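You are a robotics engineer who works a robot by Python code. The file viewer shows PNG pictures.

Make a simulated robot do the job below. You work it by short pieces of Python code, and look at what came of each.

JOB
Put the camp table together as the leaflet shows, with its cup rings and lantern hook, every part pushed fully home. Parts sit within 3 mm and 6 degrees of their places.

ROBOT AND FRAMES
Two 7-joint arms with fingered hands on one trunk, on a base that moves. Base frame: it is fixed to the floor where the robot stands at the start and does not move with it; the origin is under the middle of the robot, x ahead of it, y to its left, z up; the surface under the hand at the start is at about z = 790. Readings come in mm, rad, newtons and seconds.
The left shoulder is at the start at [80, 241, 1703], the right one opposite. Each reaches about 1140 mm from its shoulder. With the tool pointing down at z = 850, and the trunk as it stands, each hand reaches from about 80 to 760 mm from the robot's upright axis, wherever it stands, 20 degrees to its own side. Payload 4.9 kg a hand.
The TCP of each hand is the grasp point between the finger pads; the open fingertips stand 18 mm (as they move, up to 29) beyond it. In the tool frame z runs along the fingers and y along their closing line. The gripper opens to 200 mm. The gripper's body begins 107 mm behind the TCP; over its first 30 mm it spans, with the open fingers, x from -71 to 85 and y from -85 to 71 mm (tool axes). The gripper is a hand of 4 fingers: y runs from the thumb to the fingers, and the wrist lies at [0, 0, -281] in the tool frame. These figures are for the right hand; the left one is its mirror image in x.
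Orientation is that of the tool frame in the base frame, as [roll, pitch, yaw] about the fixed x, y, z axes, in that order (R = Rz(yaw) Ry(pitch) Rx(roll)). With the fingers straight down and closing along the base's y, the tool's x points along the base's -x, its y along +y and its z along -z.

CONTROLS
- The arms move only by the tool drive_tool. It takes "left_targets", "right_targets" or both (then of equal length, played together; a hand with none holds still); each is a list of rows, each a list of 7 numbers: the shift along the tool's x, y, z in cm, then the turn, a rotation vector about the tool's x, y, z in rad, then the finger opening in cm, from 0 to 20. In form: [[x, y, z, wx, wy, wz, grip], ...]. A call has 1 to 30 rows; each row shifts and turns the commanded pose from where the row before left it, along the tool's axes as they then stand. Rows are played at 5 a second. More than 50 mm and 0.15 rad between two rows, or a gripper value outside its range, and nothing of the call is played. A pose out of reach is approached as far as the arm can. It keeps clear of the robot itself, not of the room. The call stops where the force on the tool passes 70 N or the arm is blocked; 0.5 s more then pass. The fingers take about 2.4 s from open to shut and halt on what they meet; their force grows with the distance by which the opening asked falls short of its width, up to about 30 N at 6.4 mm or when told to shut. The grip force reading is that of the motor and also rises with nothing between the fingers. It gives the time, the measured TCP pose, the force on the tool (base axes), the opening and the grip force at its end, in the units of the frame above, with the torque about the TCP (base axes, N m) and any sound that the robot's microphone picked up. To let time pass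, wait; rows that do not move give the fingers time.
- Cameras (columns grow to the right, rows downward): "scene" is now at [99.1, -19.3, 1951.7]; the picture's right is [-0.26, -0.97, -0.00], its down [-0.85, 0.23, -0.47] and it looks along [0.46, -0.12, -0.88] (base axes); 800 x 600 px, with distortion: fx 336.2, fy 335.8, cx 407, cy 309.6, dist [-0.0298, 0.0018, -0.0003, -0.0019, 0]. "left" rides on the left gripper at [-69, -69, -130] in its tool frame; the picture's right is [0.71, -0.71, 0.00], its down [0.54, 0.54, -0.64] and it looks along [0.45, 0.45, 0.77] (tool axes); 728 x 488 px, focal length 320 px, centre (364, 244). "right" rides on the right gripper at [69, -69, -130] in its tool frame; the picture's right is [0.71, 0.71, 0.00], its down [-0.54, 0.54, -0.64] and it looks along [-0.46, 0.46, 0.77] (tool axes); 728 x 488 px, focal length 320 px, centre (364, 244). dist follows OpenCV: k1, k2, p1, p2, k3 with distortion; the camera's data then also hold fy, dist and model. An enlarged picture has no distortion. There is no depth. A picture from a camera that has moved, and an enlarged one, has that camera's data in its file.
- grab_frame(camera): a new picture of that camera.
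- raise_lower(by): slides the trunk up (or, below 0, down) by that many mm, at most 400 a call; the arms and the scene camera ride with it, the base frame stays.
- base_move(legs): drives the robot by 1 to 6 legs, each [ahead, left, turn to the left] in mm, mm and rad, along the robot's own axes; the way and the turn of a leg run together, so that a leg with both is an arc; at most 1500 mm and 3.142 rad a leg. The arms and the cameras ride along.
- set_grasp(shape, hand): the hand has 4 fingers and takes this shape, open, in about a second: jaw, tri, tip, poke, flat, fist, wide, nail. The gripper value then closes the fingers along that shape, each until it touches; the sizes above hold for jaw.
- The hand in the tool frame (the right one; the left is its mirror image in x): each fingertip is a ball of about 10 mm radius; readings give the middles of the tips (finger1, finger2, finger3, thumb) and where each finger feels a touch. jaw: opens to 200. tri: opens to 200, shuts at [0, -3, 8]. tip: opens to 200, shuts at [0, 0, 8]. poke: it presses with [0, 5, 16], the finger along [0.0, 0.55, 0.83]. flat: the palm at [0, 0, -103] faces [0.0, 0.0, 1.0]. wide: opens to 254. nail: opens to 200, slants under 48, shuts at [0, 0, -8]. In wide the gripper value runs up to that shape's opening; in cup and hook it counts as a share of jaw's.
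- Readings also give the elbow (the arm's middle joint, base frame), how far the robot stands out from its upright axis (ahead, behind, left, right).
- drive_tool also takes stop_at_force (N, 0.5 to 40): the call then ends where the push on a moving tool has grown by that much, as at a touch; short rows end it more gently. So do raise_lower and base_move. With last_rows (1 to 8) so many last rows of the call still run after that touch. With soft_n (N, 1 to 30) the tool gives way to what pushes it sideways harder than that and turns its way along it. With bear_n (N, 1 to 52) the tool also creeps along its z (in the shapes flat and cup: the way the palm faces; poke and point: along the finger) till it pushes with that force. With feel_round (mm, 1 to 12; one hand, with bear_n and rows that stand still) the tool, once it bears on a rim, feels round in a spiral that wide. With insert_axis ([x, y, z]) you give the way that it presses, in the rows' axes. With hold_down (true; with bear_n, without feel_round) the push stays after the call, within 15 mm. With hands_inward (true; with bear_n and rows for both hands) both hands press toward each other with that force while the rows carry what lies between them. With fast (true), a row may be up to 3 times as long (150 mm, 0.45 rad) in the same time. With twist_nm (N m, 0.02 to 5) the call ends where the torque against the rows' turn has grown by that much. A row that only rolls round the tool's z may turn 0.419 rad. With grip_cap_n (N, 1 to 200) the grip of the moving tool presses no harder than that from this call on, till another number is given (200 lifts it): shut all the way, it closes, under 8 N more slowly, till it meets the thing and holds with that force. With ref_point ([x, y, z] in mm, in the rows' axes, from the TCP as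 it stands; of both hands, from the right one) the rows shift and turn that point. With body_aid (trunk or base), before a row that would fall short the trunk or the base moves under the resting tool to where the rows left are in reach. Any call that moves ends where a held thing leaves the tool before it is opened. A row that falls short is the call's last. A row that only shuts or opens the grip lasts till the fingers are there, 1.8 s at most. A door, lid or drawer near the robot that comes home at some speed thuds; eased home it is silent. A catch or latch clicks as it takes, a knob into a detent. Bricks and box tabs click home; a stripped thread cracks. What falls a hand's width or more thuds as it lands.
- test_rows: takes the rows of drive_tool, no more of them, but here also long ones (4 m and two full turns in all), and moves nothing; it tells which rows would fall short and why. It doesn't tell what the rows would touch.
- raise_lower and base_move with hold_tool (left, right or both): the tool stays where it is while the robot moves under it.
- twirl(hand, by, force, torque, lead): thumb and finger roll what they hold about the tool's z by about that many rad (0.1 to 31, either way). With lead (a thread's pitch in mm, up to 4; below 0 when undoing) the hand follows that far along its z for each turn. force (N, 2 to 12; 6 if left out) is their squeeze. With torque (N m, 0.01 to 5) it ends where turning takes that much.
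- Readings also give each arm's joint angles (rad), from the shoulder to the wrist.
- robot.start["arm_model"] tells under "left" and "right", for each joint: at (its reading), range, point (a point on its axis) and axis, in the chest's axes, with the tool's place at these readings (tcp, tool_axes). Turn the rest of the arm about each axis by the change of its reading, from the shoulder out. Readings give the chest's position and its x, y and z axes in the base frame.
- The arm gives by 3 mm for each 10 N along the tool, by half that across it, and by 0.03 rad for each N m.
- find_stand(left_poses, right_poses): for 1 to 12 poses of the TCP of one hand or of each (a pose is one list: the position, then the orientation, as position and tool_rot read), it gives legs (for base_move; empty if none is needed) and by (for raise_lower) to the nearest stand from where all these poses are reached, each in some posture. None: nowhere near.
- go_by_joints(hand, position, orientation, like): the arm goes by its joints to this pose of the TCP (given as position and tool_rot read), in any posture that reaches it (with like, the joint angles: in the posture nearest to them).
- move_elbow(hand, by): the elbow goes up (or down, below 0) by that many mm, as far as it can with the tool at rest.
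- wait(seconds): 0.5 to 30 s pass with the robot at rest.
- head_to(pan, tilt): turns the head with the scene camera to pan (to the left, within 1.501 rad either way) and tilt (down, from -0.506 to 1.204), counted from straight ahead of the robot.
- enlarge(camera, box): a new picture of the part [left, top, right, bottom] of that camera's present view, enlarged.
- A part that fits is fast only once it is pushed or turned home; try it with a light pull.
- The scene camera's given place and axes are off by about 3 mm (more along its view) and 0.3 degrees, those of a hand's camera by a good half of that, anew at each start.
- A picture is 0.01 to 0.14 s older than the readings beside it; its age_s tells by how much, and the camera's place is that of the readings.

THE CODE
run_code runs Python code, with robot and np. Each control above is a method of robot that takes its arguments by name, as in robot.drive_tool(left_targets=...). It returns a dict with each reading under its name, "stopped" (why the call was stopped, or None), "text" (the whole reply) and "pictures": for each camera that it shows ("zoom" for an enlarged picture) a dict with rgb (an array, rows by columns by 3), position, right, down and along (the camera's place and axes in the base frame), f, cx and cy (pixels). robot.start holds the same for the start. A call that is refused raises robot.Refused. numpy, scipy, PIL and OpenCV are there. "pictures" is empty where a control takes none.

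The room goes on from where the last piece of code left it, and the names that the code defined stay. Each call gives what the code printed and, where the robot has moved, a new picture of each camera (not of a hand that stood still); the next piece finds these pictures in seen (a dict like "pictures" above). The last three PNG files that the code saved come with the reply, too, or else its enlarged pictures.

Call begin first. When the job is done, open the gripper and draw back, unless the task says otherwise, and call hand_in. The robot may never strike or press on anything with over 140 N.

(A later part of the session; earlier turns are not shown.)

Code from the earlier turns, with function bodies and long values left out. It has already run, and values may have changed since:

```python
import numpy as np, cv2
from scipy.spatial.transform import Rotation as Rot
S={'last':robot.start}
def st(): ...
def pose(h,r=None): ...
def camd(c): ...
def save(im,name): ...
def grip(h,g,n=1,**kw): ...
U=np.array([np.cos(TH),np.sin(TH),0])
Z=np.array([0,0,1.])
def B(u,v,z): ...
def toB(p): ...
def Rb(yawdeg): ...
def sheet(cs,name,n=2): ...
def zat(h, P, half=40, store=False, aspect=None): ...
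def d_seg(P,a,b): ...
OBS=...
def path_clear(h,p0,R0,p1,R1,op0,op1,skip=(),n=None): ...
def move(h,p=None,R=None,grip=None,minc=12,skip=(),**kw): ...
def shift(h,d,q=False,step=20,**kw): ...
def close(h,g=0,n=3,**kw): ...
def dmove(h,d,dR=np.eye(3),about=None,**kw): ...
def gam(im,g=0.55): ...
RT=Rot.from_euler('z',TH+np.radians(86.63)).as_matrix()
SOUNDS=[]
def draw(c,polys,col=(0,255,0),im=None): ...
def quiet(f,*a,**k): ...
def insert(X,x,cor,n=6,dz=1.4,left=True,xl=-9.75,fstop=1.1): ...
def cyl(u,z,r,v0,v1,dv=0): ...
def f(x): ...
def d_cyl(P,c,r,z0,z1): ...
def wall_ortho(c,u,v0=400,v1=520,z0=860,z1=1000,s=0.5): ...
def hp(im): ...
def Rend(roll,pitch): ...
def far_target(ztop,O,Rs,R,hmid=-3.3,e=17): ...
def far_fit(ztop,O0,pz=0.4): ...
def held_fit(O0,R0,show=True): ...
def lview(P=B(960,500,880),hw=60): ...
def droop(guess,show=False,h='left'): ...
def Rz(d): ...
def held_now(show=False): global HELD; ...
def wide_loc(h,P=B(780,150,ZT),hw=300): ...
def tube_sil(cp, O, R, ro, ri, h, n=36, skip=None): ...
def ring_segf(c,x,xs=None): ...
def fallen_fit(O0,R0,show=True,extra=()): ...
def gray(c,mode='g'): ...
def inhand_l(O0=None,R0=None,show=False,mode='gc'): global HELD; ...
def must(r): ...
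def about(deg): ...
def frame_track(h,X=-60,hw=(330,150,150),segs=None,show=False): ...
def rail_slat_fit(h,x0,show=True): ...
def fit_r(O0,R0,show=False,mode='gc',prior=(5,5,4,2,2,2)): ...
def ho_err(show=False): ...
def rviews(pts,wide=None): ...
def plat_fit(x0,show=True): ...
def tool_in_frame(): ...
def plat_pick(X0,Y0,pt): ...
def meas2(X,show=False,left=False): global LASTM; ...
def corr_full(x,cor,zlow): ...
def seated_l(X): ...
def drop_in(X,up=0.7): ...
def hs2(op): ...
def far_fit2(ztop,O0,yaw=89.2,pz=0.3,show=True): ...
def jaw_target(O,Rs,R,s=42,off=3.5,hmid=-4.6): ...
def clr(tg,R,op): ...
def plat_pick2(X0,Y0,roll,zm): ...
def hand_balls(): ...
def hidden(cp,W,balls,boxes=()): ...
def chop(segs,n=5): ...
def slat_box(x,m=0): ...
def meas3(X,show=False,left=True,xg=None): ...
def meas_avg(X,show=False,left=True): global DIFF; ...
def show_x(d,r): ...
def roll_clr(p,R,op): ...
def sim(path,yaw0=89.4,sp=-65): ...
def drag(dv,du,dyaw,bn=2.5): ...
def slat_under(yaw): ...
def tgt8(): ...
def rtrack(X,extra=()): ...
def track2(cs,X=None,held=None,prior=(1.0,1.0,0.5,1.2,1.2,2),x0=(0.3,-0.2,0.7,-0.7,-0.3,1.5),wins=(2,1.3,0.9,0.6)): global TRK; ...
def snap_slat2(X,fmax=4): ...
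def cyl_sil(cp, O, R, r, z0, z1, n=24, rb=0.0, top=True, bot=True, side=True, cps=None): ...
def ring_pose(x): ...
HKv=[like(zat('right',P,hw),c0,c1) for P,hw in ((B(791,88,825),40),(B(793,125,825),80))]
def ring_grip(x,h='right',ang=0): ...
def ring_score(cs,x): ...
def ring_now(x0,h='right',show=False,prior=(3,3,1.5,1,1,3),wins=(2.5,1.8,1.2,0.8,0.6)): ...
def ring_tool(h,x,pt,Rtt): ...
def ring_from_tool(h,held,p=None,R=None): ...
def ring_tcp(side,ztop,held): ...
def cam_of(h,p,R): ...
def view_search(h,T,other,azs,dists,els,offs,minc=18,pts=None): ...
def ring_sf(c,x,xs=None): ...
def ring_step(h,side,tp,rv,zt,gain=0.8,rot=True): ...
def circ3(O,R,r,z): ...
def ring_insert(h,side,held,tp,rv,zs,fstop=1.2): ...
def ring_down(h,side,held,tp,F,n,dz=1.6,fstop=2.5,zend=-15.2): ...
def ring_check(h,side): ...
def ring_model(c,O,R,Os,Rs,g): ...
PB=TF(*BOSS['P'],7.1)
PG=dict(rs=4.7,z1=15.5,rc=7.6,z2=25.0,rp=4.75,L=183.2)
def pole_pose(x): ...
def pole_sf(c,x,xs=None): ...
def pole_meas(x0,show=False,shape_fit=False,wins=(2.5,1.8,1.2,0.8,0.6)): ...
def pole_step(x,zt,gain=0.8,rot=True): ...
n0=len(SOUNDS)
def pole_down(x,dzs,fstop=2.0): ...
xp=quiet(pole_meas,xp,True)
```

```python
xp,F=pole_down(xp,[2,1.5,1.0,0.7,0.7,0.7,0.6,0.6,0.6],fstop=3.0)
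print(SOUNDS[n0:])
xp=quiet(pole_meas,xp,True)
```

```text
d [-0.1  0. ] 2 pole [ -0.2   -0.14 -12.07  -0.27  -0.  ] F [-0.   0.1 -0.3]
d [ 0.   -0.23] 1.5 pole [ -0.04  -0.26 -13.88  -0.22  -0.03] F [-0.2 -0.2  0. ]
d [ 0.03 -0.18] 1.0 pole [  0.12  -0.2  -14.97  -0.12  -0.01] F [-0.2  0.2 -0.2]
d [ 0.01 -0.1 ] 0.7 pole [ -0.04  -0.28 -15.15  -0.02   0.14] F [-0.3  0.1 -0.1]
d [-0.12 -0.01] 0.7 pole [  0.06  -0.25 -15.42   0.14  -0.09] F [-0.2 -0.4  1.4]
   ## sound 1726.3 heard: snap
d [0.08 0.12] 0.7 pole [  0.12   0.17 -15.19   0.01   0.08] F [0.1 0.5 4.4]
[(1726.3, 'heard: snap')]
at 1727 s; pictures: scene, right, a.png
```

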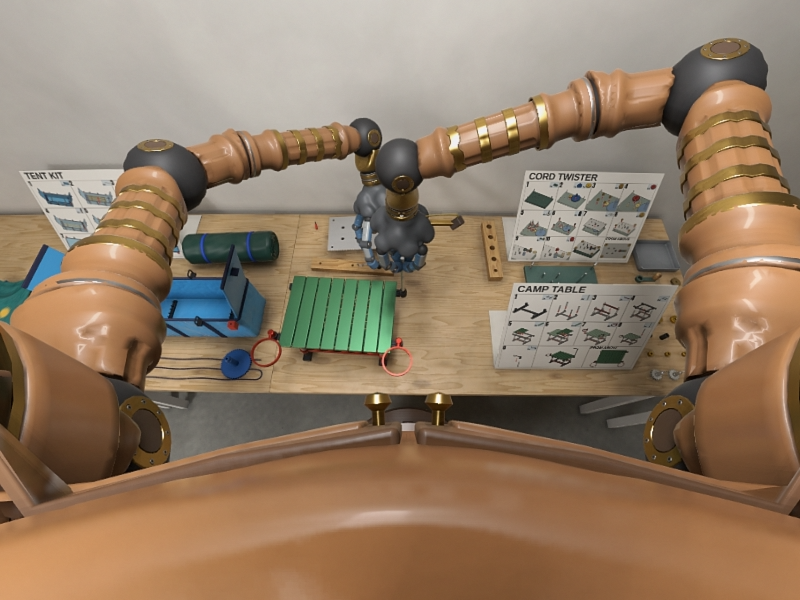

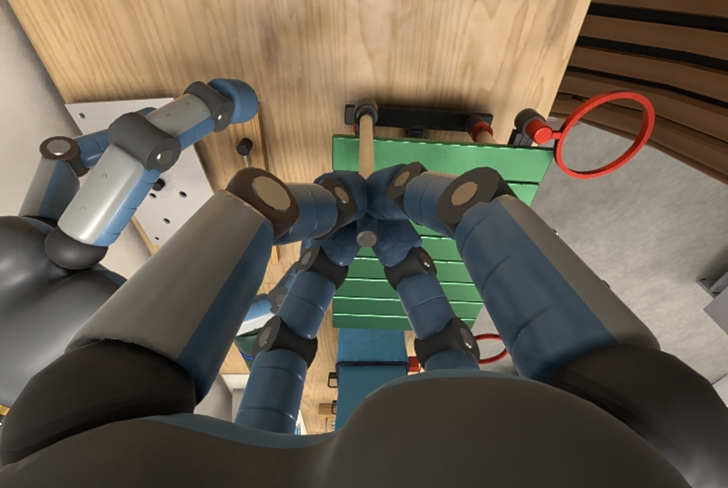

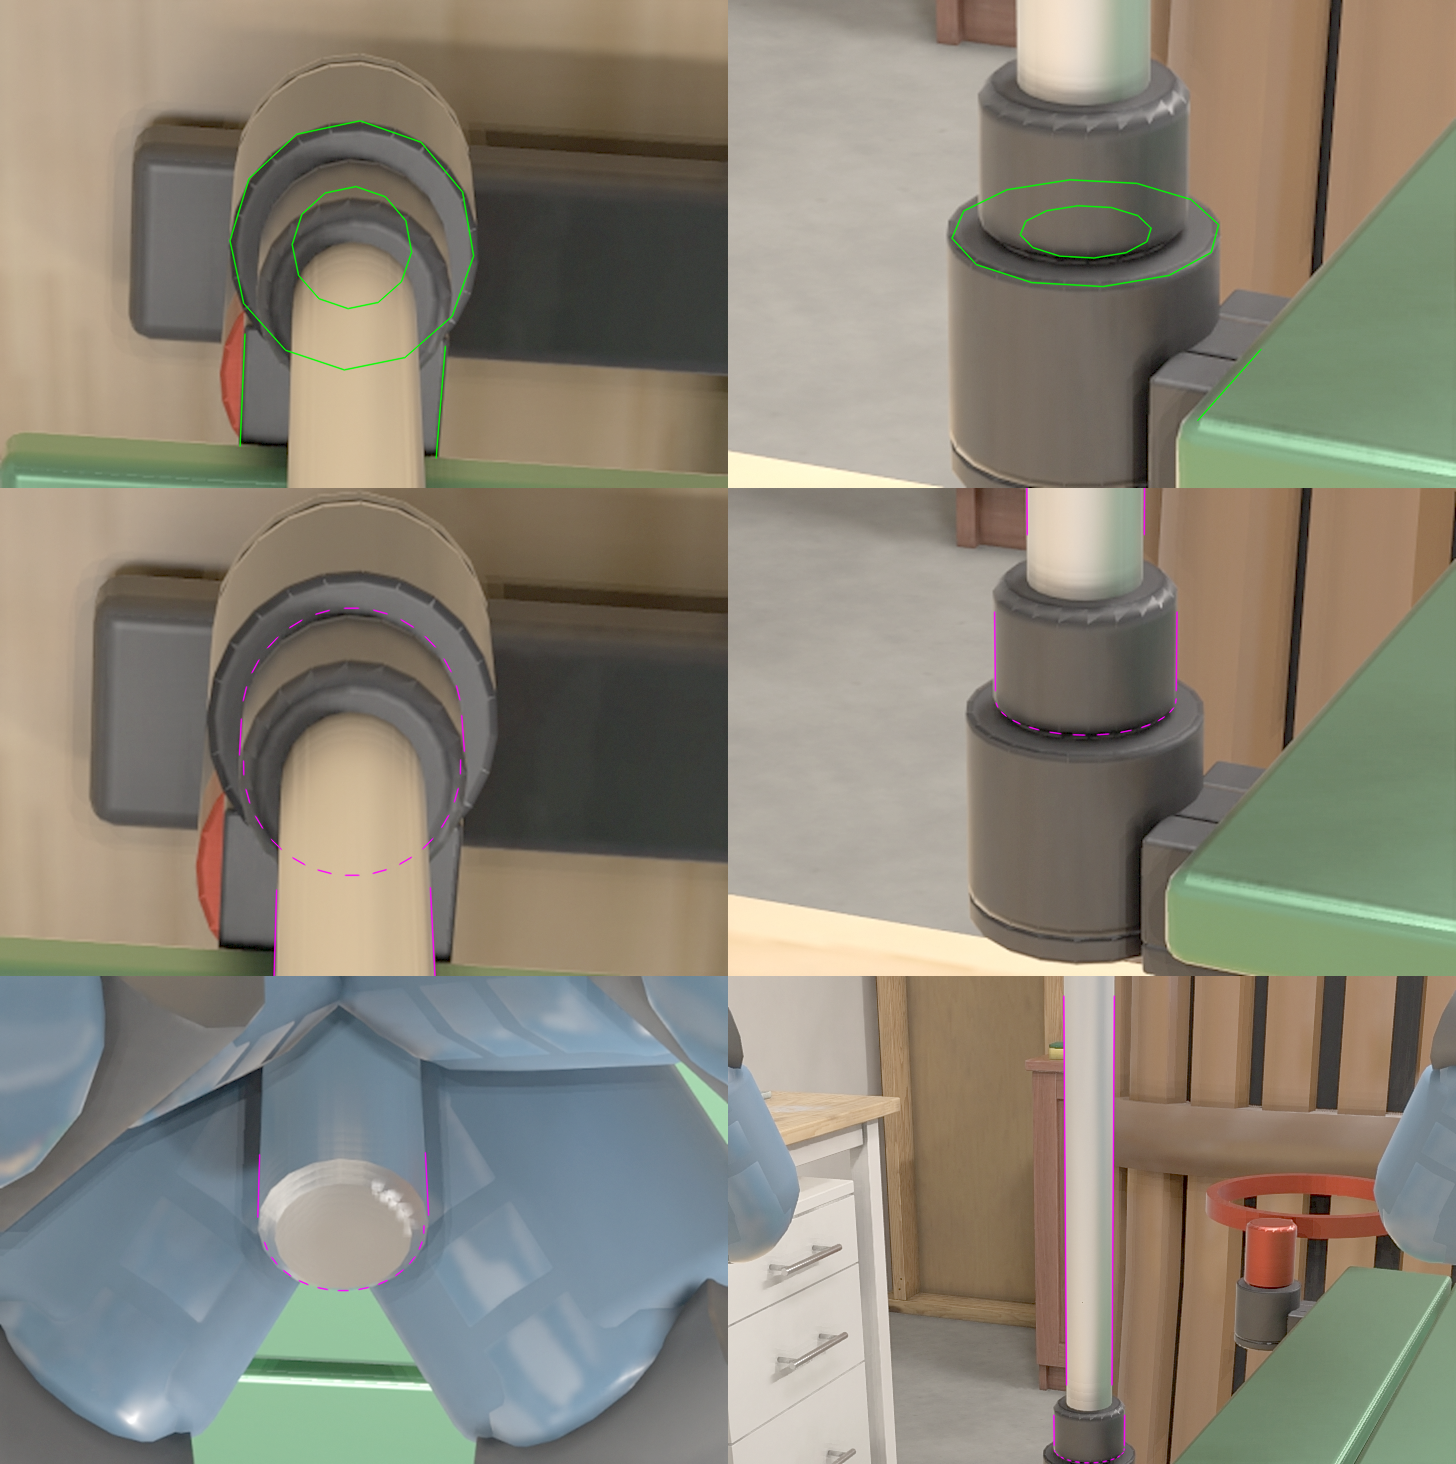

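```python
shift('right',Z*0.7,step=3,q=True)
grip('right',0,3,grip_cap_n=4);r=st();print(r['right_mean force'],r['right_finger_force'])
close('right',3.2,3);r=st();print(r.get('right_touch'))
must(shift('right',Z*45,step=6,stop_at_force=2));st()
xp=pole_meas(xp,True);print(SOUNDS[-2:])
OBS['pole']=lambda P:d_seg(P,PB,PB+Z*165)-7
```

```text
[-0.66, -0.6, 3.99] 4.1
right B [ 628.     3.  1112.2] yaw 45.0 zdir [-0.003, 0.002, -1.0] F [-0.2 -0.5 -0.1] T [-0.03  0.01 -0.02] w 31.2 gf 0.2 q [0.41, 1.58, -1.91, 2.04, 1.41, -1.26, -0.69] 
   tips [[26.1, -0.3, 8.5], [0.3, 24.8, 8.4], [-26.3, -0.5, 8.9], [-0.9, -26.0, 7.7]]
None
right B [ 627.4    2.6 1154.3] yaw 45.0 zdir [-0.003, 0.002, -1.0] F [-0.4  0.4  0.1] T [-0.01 -0.04  0.  ] w 31.2 gf 0.0 q [0.43, 1.62, -1.84, 2.07, 1.48, -1.31, -0.69] 
loc n 966 corr [ 1.67  0.2   0.49 -1.2  -0.88  0.89] med 0.17
gfit [(46, 0.22), (15, 0.13), (16, 0.07), (15, 0.61), (63, 0.31), (42, 0.21)]
track2 [-0.24  0.09 -0.12 -1.38 -0.78  2.09]
gfit [(42, 0.37), (8, 0.4), (25, 0.34), (56, 0.09), (22, 0.32), (39, 0.08), (30, 0.35), (74, 0.34)]
track2 [ 2.15 -0.01  2.29  1.79  2.45 -0.58]
gfit [(60, 0.04), (102, 0.07), (17, 0.08), (26, 0.07), (123, 0.11)]
pole [  0.14   0.23 -15.4    0.06   0.11]
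[(1641.1, 'heard: snap'), (1726.3, 'heard: snap')]
at 1735 s; pictures: scene, right, a.png
```

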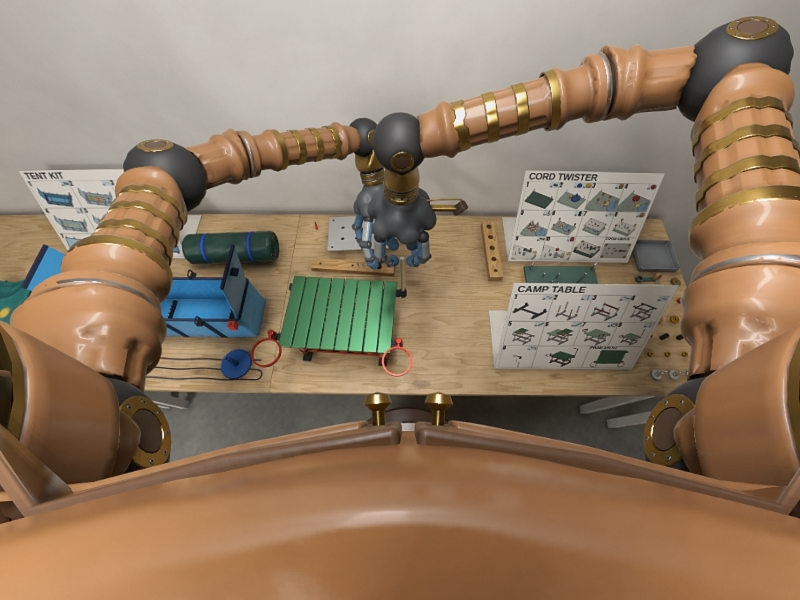

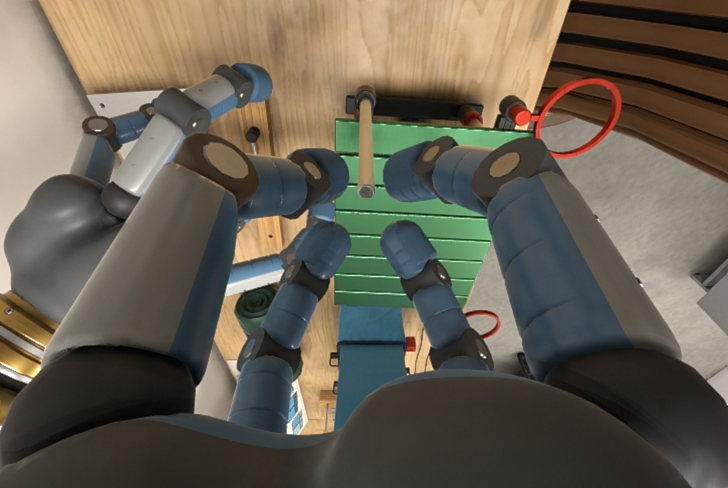

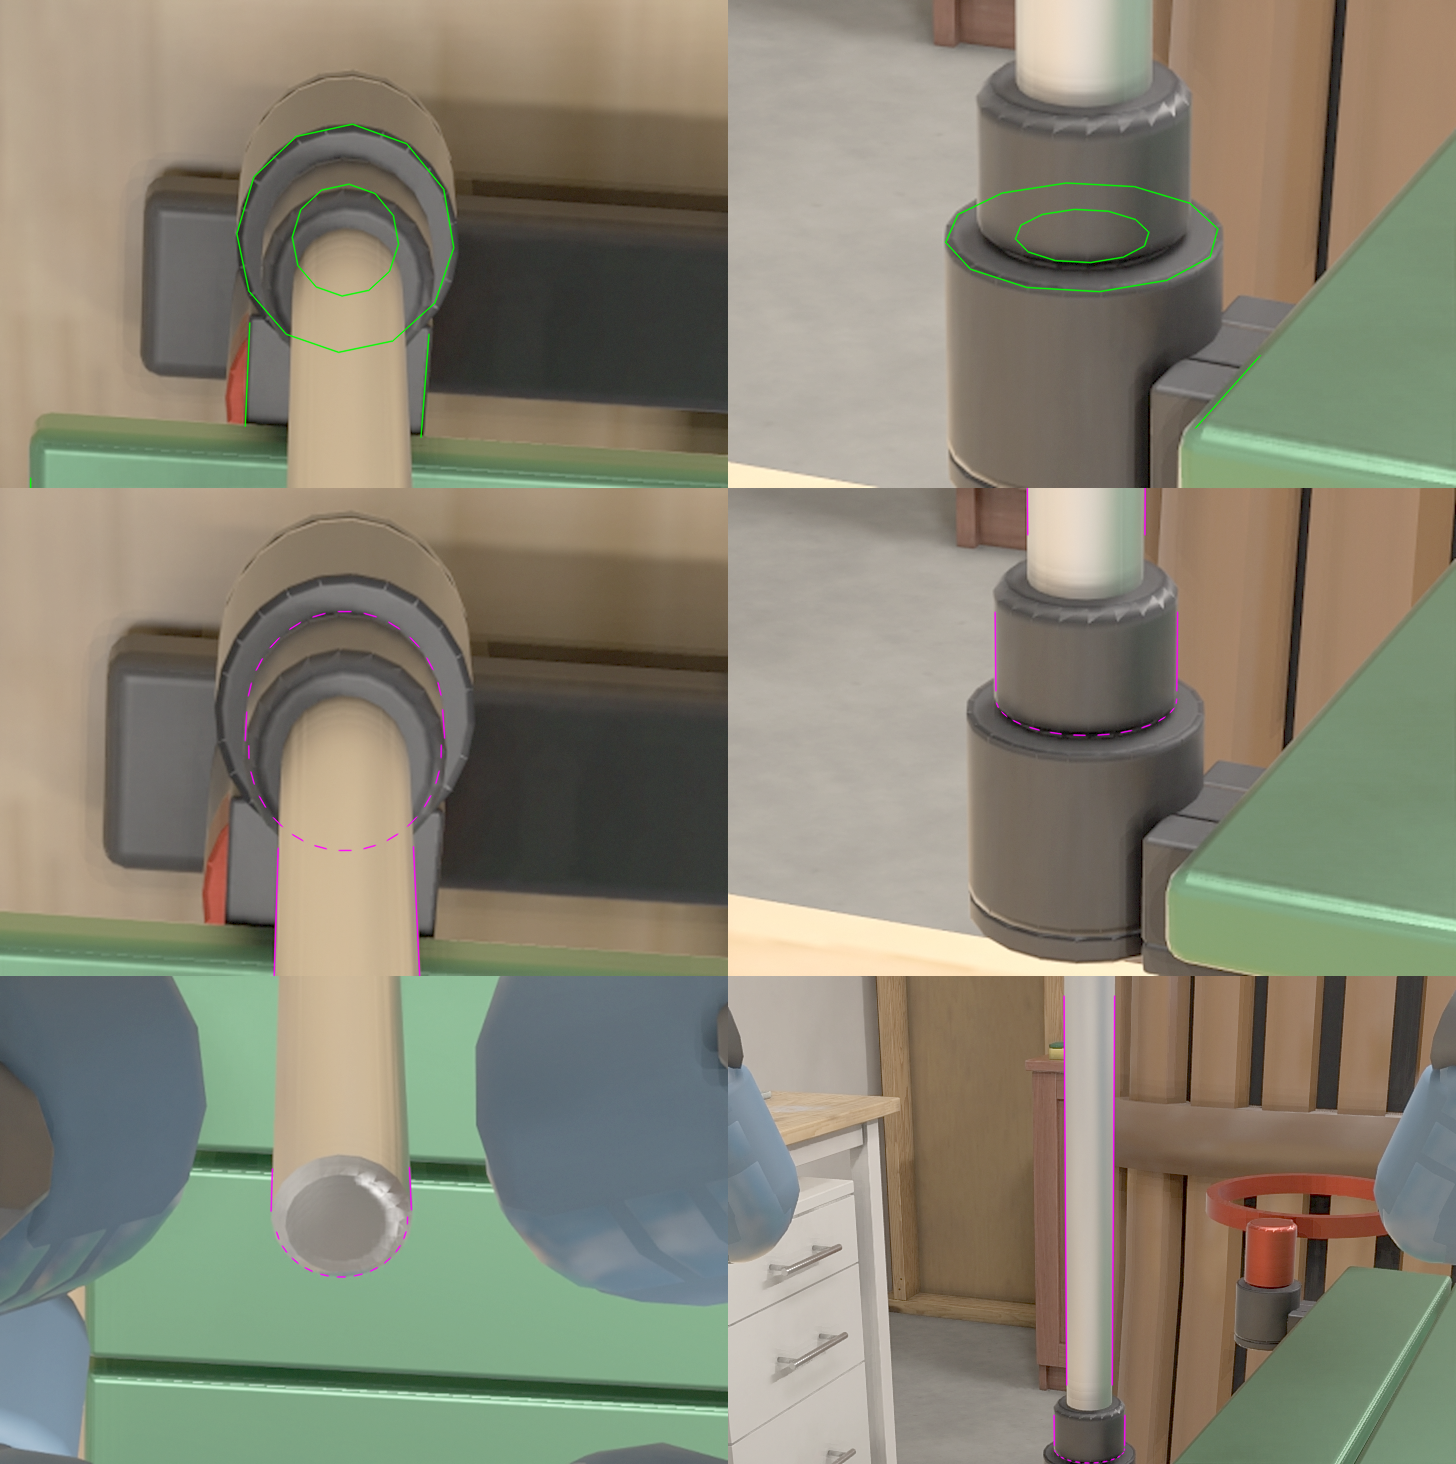

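```python
import inspect
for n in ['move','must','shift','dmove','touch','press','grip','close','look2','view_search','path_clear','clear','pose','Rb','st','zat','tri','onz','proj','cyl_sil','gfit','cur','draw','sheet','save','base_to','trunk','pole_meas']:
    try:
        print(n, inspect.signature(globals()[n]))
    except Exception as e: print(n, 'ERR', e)
print(pose('right')); print(pose('left'))
print({k:(type(v), getattr(v,'shape',None)) for k,v in OBS.items()})
print(type(HKv), len(HKv))
```

```text
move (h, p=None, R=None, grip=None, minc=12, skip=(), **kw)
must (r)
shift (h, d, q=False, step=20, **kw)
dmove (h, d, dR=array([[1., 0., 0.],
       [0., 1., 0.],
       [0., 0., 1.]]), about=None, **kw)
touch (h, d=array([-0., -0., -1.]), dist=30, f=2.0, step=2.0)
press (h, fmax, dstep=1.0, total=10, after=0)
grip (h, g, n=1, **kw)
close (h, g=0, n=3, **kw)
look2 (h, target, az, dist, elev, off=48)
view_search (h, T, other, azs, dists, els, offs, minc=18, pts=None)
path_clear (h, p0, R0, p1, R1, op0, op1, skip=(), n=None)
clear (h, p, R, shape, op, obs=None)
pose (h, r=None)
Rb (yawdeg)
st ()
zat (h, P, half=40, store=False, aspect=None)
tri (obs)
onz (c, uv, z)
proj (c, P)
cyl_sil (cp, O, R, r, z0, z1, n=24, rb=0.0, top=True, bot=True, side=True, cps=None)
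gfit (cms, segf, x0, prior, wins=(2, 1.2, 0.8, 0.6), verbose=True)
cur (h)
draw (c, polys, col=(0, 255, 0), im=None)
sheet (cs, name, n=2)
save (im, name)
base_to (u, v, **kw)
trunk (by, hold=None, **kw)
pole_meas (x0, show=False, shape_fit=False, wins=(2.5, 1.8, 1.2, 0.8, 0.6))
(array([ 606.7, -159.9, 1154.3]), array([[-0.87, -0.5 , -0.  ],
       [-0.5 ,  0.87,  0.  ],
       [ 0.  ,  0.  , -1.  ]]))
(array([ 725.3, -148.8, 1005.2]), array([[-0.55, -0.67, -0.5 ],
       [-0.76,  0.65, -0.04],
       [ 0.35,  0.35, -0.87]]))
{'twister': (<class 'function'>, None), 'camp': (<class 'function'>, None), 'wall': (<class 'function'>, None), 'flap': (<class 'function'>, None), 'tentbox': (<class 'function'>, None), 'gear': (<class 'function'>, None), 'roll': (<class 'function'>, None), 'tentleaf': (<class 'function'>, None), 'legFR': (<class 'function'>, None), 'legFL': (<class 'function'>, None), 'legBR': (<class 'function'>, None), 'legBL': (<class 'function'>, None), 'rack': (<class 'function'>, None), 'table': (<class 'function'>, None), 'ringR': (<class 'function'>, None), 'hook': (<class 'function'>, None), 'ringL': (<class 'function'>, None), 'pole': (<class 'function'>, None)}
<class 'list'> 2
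at 1735 s; pictures: none, as the robot has not moved
```

```python
sheet(HKv,'hk.png')
```

```text
at 1735 s; pictures: hk.png
```

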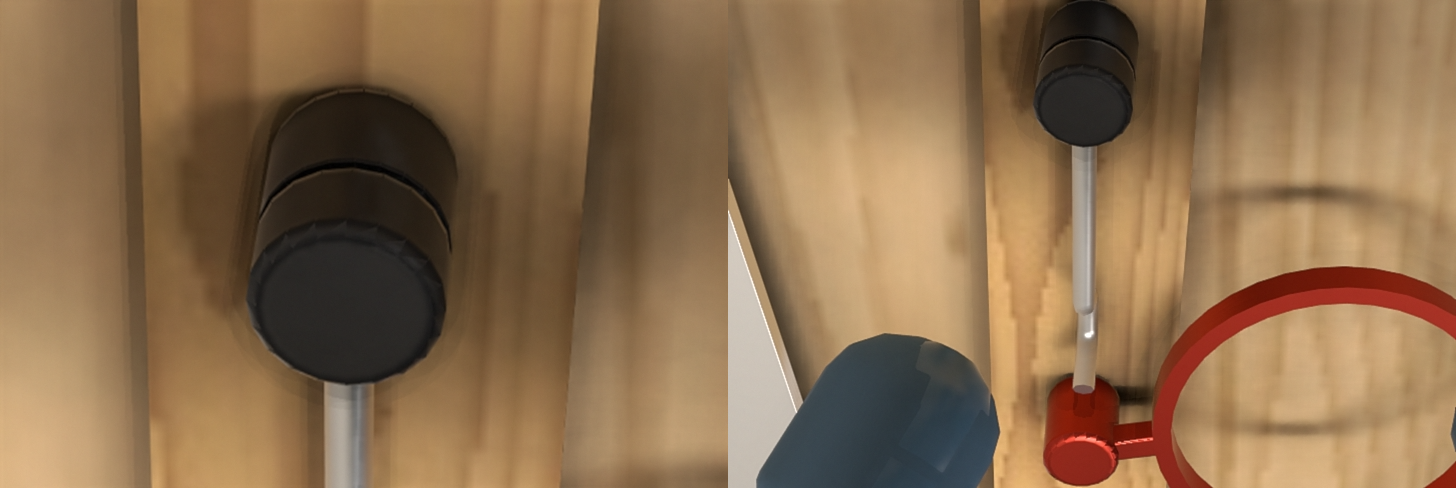

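```python
r=shift('right',Z*35,step=15,stop_at_force=6); 
p,R=pose('left')
r=must(move('left',p+Z*70+U*20,R))
print(toB(pose('left')[0]))
print(path_clear('left',*pose('left'),B(760,130,1160),Rb(90),140,140))
```

```text
right B [ 629.4    2.3 1188.8] yaw 45.0 zdir [-0.003, 0.002, -1.0] F [ 1.  -0.3  0.1] T [ 0.01 -0.01  0.04] w 31.2 gf 0.0 q [0.44, 1.66, -1.79, 2.09, 1.54, -1.33, -0.7] 
left B [ 759.6   44.2 1075.4] yaw 60.8 zdir [-0.469, -0.17, -0.867] F [0.  0.2 0.4] T [-0.02 -0.01  0.01] w 138.6 gf 0.1 q [0.42, 1.37, -1.78, 1.27, 1.92, -1.5, -2.78] 
[ 759.64   44.22 1075.4 ]
{'twister': 364.1, 'camp': 261.6, 'wall': 97.5, 'flap': 202.3, 'tentbox': 324.4, 'gear': 500.1, 'roll': 337.8, 'tentleaf': 566.3, 'legFR': 250.2, 'legFL': 311.5, 'legBR': 161.0, 'legBL': 223.1, 'rack': 342.2, 'table': 131.9, 'ringR': 223.9, 'hook': 190.8, 'ringL': 291.0, 'pole': 79.8, 'other': 49.0}
at 1739 s; pictures: scene, right, left
```

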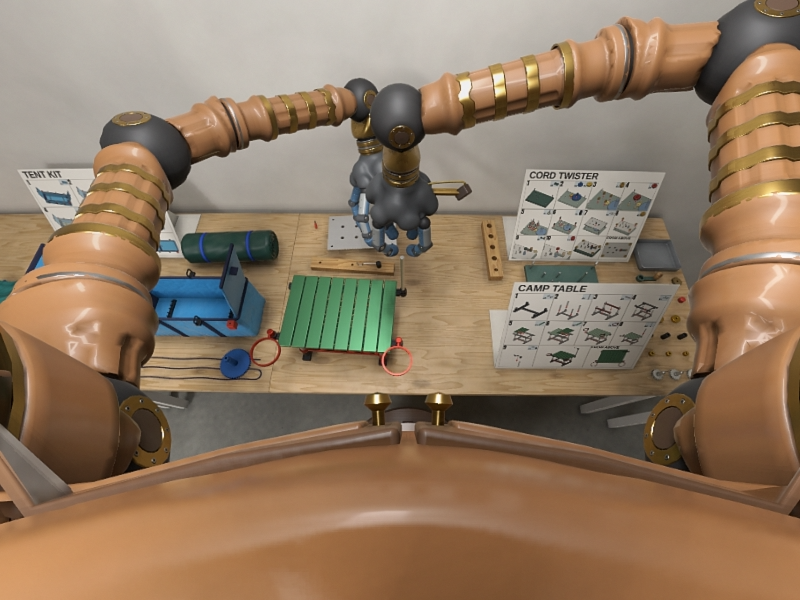

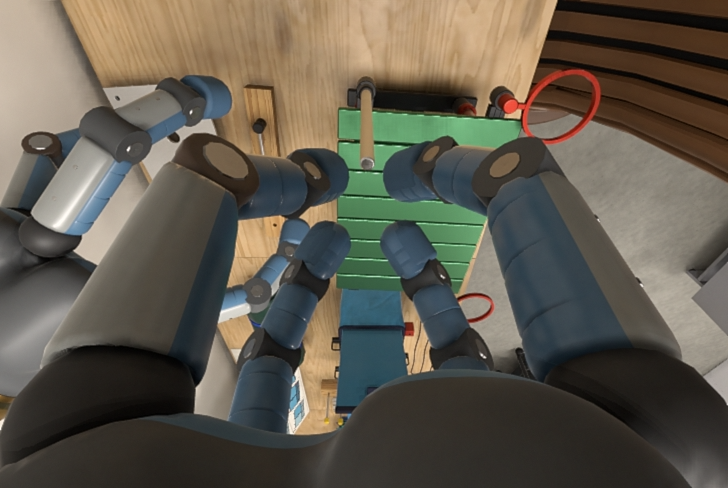

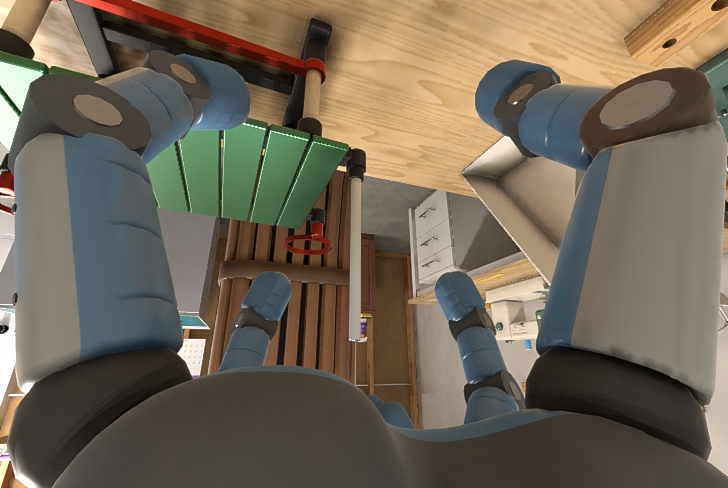

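```python
r=must(move('left',B(760,130,1160),Rb(90)))
r=must(move('left',B(680,330,1200),Rb(110)))
z=robot.enlarge(camera='scene',box=[500,300,660,375])
z1=camd(z['pictures']['zoom'])
z=robot.enlarge(camera='scene',box=[498,335,600,372]); z2=camd(z['pictures']['zoom'])
save(z1['rgb'],'l1.png'); save(z2['rgb'],'l2.png')
```

```text
left B [ 758.7  130.  1159.7] yaw 90.0 zdir [-0.005, -0.009, -1.0] F [-0.1 -0.9  0.1] T [-0.02 -0.01  0.  ] w 138.6 gf 0.0 q [0.67, 1.67, -1.84, 1.86, 1.6, -1.27, -1.98] 
left B [ 680.7  330.4 1200. ] yaw 110.1 zdir [-0.001, 0.001, -1.0] F [0.4 0.2 0.4] T [0.02 0.01 0.05] w 138.6 gf 0.1 q [1.14, 1.78, -1.83, 2.1, 1.62, -1.25, -1.87]
at 1743 s; pictures: scene, left, l1.png, l2.png
```

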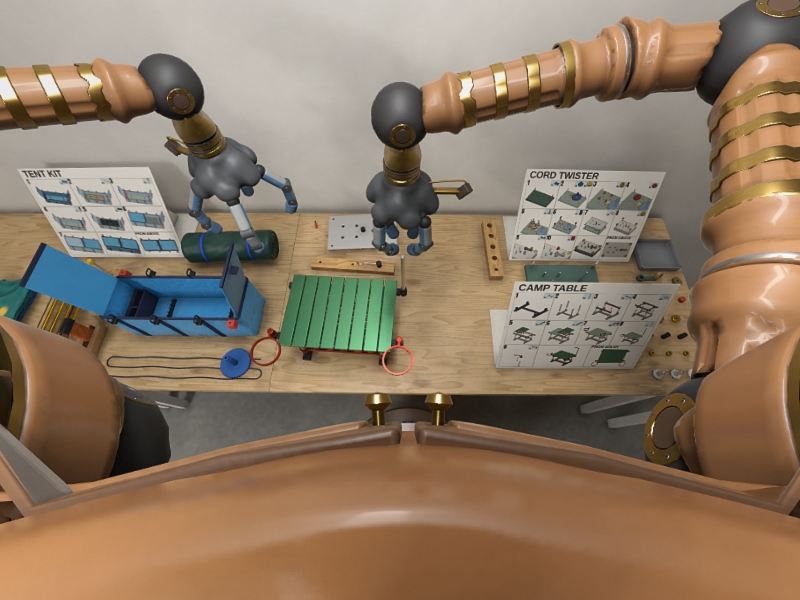

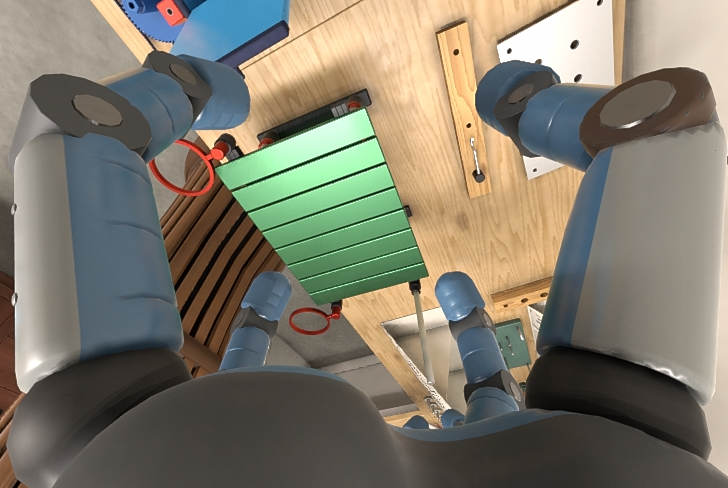

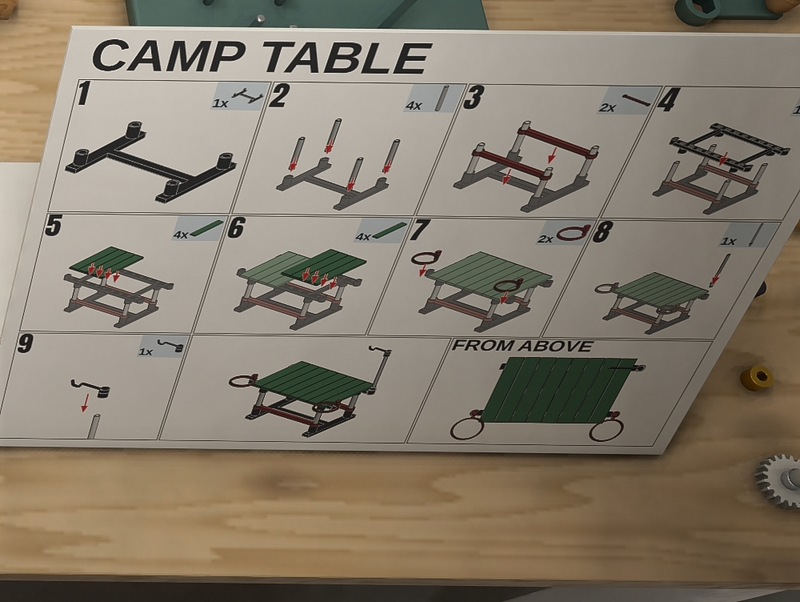

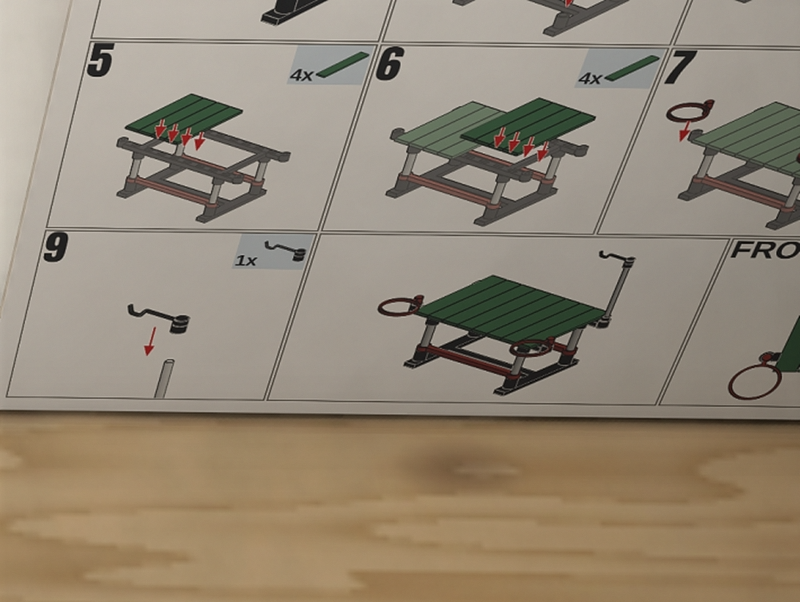

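```python
def arm_pole(h):
    r=S['last'];e=np.array(r[h+'_elbow']);p,R=pose(h);w=p-R[:,2]*281
    T=PB+Z*169
    t=np.linspace(0,1,50)[:,None];L=w*(1-t)+e*t
    P=PB+Z*np.linspace(0,180,19)[:,None]
    return round(float(np.linalg.norm(L[:,None]-P[None],axis=2).min()),0), toB(e).round(0)
print([k for k in S['last'].keys() if 'elbow' in k])
r=must(move('right',B(791,86,1189),Rb(45),grip=6))
print(arm_pole('right'))
r=must(move('right',B(791,86,1000),Rb(45)))
print(arm_pole('right'))
```

```text
['left_elbow', 'right_elbow']
right B [ 790.9   85.5 1189. ] yaw 45.0 zdir [-0.004, 0.001, -1.0] F [-0.3 -0.2  0.8] T [ 0.   -0.01  0.04] w 59.2 gf 0.0 q [0.2, 1.6, -1.74, 1.5, 1.61, -1.4, -1.05] 
(375.0, array([ 635., -299., 1543.]))
right B [ 791.5   86.  1000.7] yaw 45.0 zdir [-0.002, 0.0, -1.0] F [ 0.5 -0.1 -0.7] T [0.02 0.03 0.  ] w 59.2 gf 0.0 q [0.14, 1.38, -1.89, 1.34, 1.44, -1.22, -1.09] 
(221.0, array([ 627., -272., 1431.]))
at 1746 s; pictures: scene, right
```

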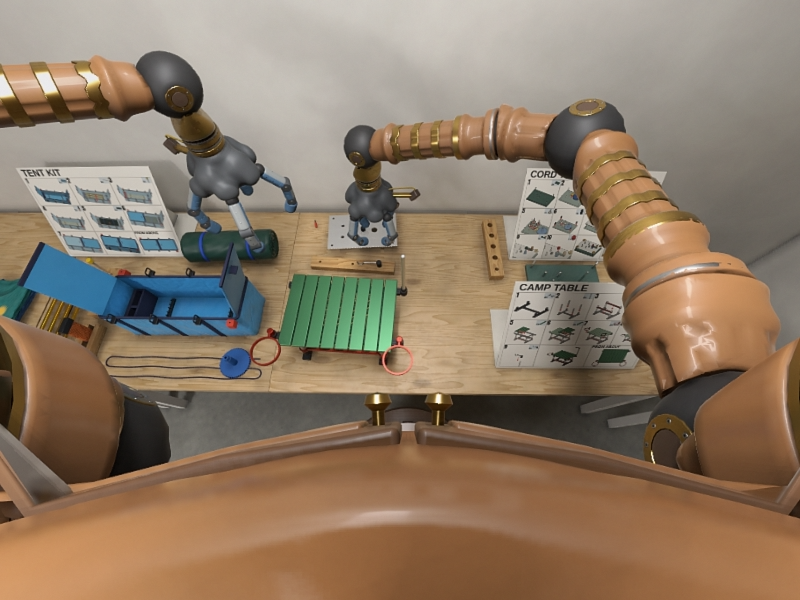

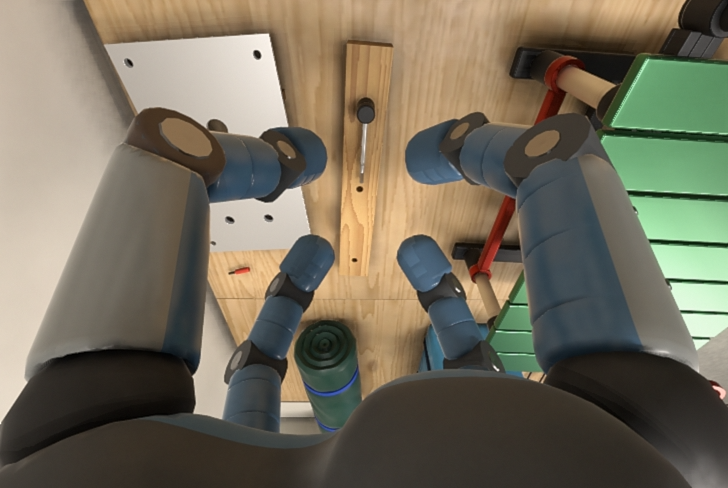

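```python
HC=B(791.2,88.3,828)
hv=[zat('right',HC,30),zat('right',B(793,125,828),70)]
r=must(move('right',B(791,86,930),Rb(45)))
print(arm_pole('right'))
hv+=[zat('right',HC,36),zat('right',B(793,125,828),90)]
r=must(move('right',B(791,86,875),Rb(45),skip=('hook',)))
print(arm_pole('right'))
hv+=[zat('right',HC,45),zat('right',B(793,125,828),110)]
sheet([gam(c['rgb']) for c in hv],'a.png')
```

```text
right B [791.5  86.6 929.1] yaw 44.9 zdir [-0.004, -0.0, -1.0] F [-0.3 -1.   0.2] T [-0.03 -0.02 -0.02] w 59.2 gf 0.1 q [0.09, 1.29, -1.93, 1.21, 1.42, -1.14, -1.14] 
(172.0, array([ 616., -251., 1393.]))
right B [790.6  86.  874.2] yaw 45.1 zdir [0.0, -0.0, -1.0] F [ 0.2  0.7 -0.1] T [-0.01  0.02 -0.02] w 59.2 gf 0.0 q [0.05, 1.2, -1.93, 1.09, 1.38, -1.09, -1.19] 
(135.0, array([ 603., -233., 1356.]))
at 1748 s; pictures: scene, right, a.png
```

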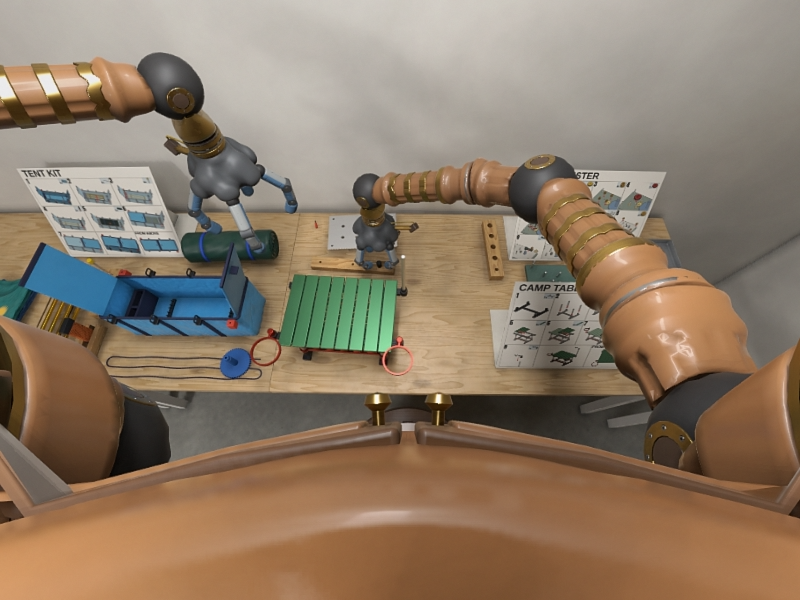

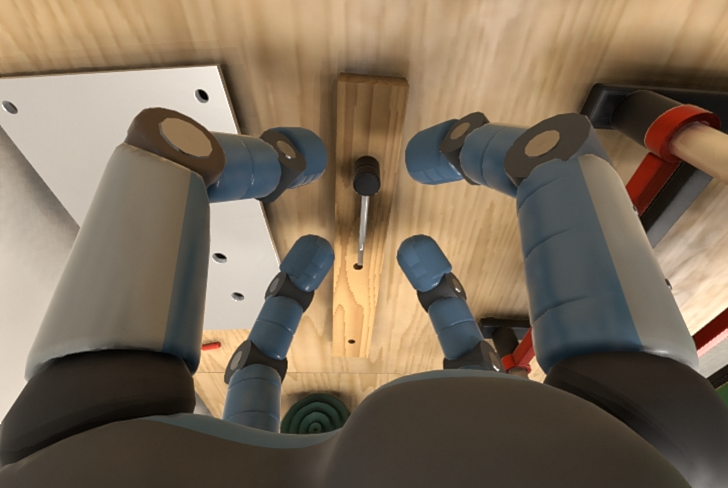

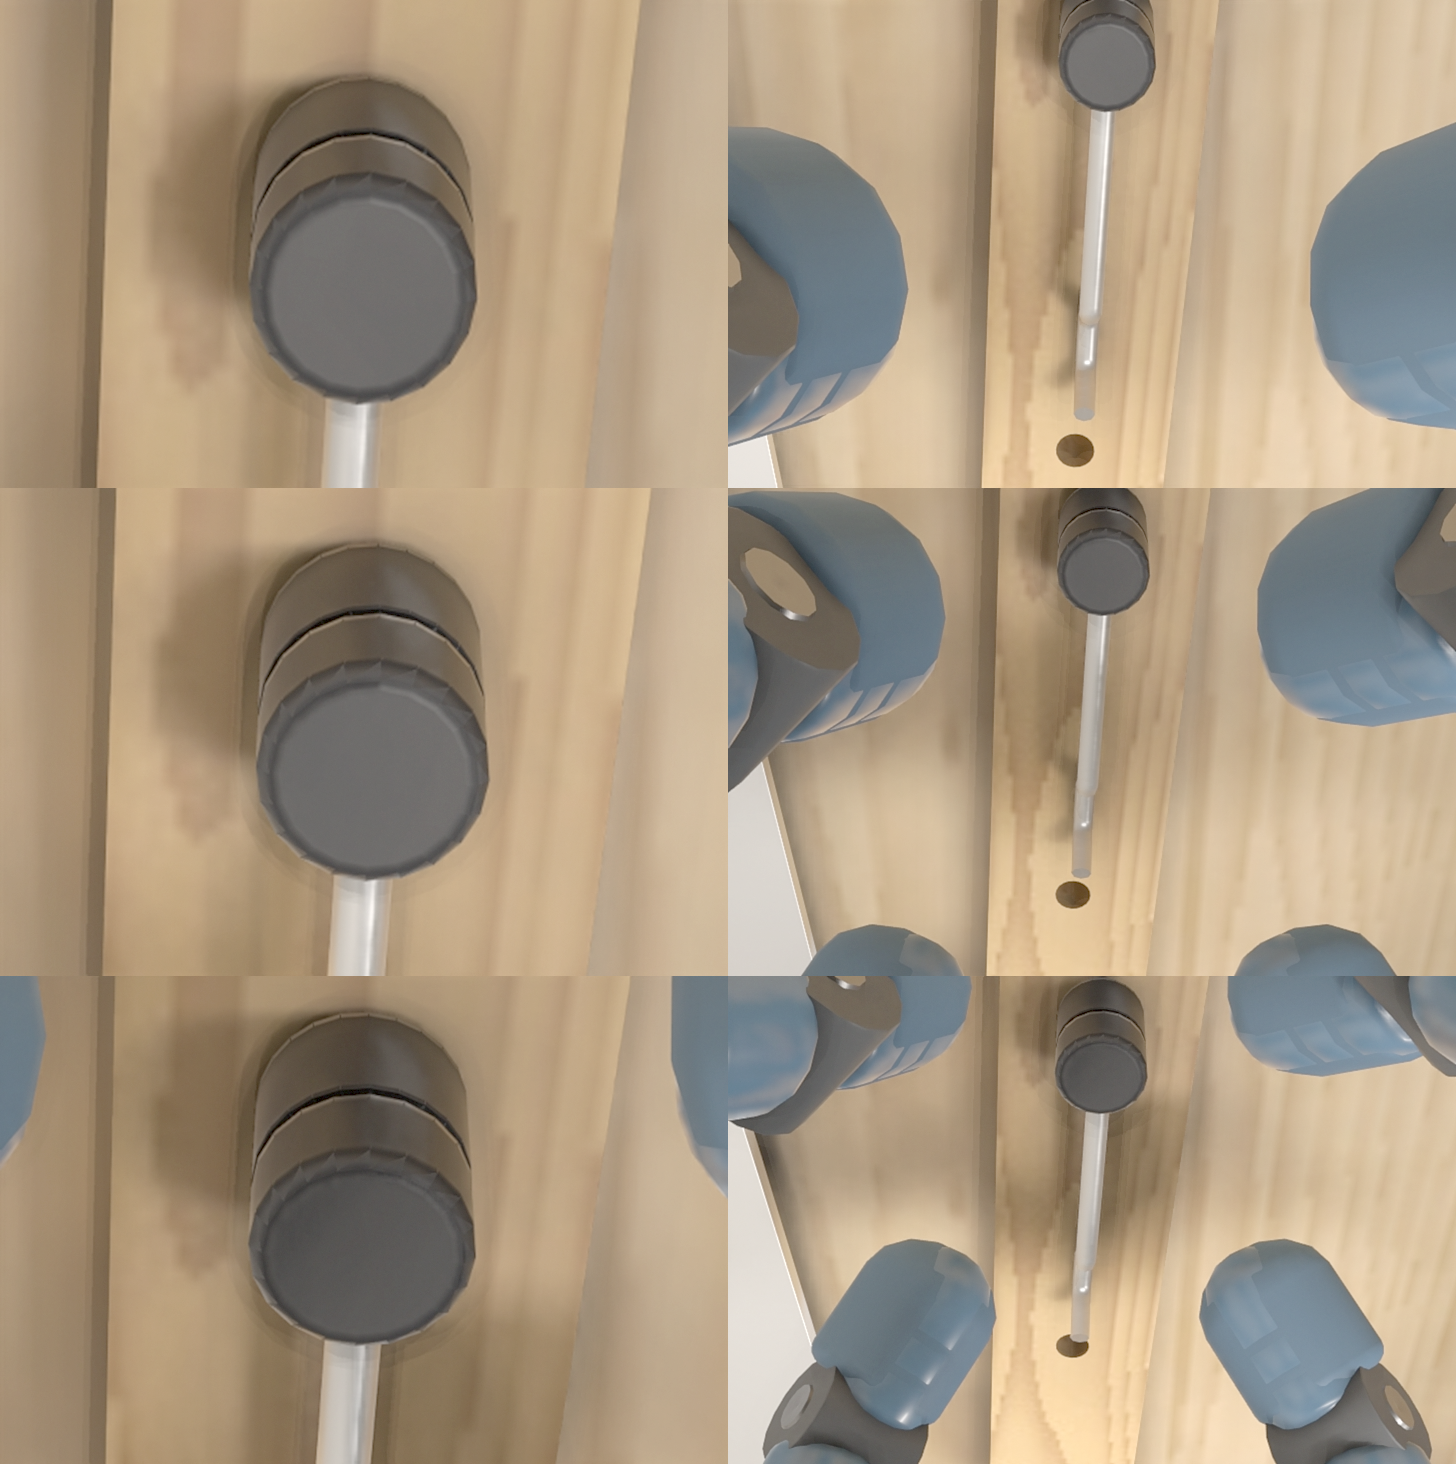

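```python
po,Ro=pose('right')
res=view_search('left',B(791,88,824),(po,Ro,'jaw',60),[200,220,240,260,280,300],[220,280,340],[20,30,40],[48,60,70])
for x in res: print(x)
```

```text
(220, 280, 20, 60, array([902., 181., 809.]), 21, 31, 'left hand would fall short: row 12 (row 12: joint 7 at its e')
(220, 280, 20, 70, array([918., 194., 790.]), 23, 28, 'every row is in reach\nleft fingertips at the last pose, as n')
(220, 280, 30, 48, array([883., 165., 857.]), 20, 22, 'every row is in reach\nleft fingertips at the last pose, as n')
(220, 280, 30, 60, array([902., 181., 834.]), 23, 18, 'every row is in reach\nleft fingertips at the last pose, as n')
(240, 280, 20, 60, array([863., 213., 809.]), 20, 24, 'every row is in reach\nleft fingertips at the last pose, as n')
(240, 280, 20, 70, array([874., 231., 790.]), 32, 26, 'every row is in reach\nleft fingertips at the last pose, as n')
(240, 340, 20, 48, array([881., 244., 856.]), 55, 47, 'every row is in reach\nleft fingertips at the last pose, as n')
(240, 340, 20, 60, array([891., 262., 829.]), 48, 65, 'every row is in reach\nleft fingertips at the last pose, as n')
(240, 340, 20, 70, array([902., 280., 810.]), 41, 80, 'every row is in reach\nleft fingertips at the last pose, as n')
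(240, 340, 30, 48, array([877., 237., 887.]), 62, 32, 'every row is in reach\nleft fingertips at the last pose, as n')
(240, 340, 30, 60, array([889., 258., 864.]), 54, 48, 'every row is in reach\nleft fingertips at the last pose, as n')
(240, 340, 30, 70, array([901., 279., 849.]), 46, 63, 'every row is in reach\nleft fingertips at the last pose, as n')
(240, 340, 40, 48, array([870., 225., 916.]), 72, 22, 'every row is in reach\nleft fingertips at the last pose, as n')
(240, 340, 40, 60, array([884., 250., 898.]), 63, 31, 'every row is in reach\nleft fingertips at the last pose, as n')
(260, 280, 20, 60, array([816., 230., 809.]), 38, 26, 'every row is in reach\nleft fingertips at the last pose, as n')
(260, 280, 20, 70, array([820., 251., 790.]), 46, 37, 'every row is in reach\nleft fingertips at the last pose, as n')
(260, 280, 30, 70, array([820., 254., 819.]), 46, 22, 'every row is in reach\nleft fingertips at the last pose, as n')
(260, 340, 20, 48, array([822., 266., 856.]), 40, 48, 'every row is in reach\nleft fingertips at the last pose, as n')
(260, 340, 20, 60, array([826., 286., 829.]), 43, 67, 'every row is in reach\nleft fingertips at the last pose, as n')
(260, 340, 20, 70, array([830., 307., 810.]), 45, 87, 'every row is in reach\nleft fingertips at the last pose, as n')
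(260, 340, 30, 48, array([821., 257., 887.]), 65, 30, 'every row is in reach\nleft fingertips at the last pose, as n')
(260, 340, 30, 60, array([825., 282., 864.]), 73, 48, 'every row is in reach\nleft fingertips at the last pose, as n')
(260, 340, 30, 70, array([829., 306., 849.]), 54, 67, 'every row is in reach\nleft fingertips at the last pose, as n')
(260, 340, 40, 60, array([823., 272., 898.]), 66, 31, 'every row is in reach\nleft fingertips at the last pose, as n')
(280, 340, 20, 60, array([756., 286., 829.]), 21, 66, 'every row is in reach\nleft fingertips at the last pose, as n')
at 1748 s; pictures: scene
```

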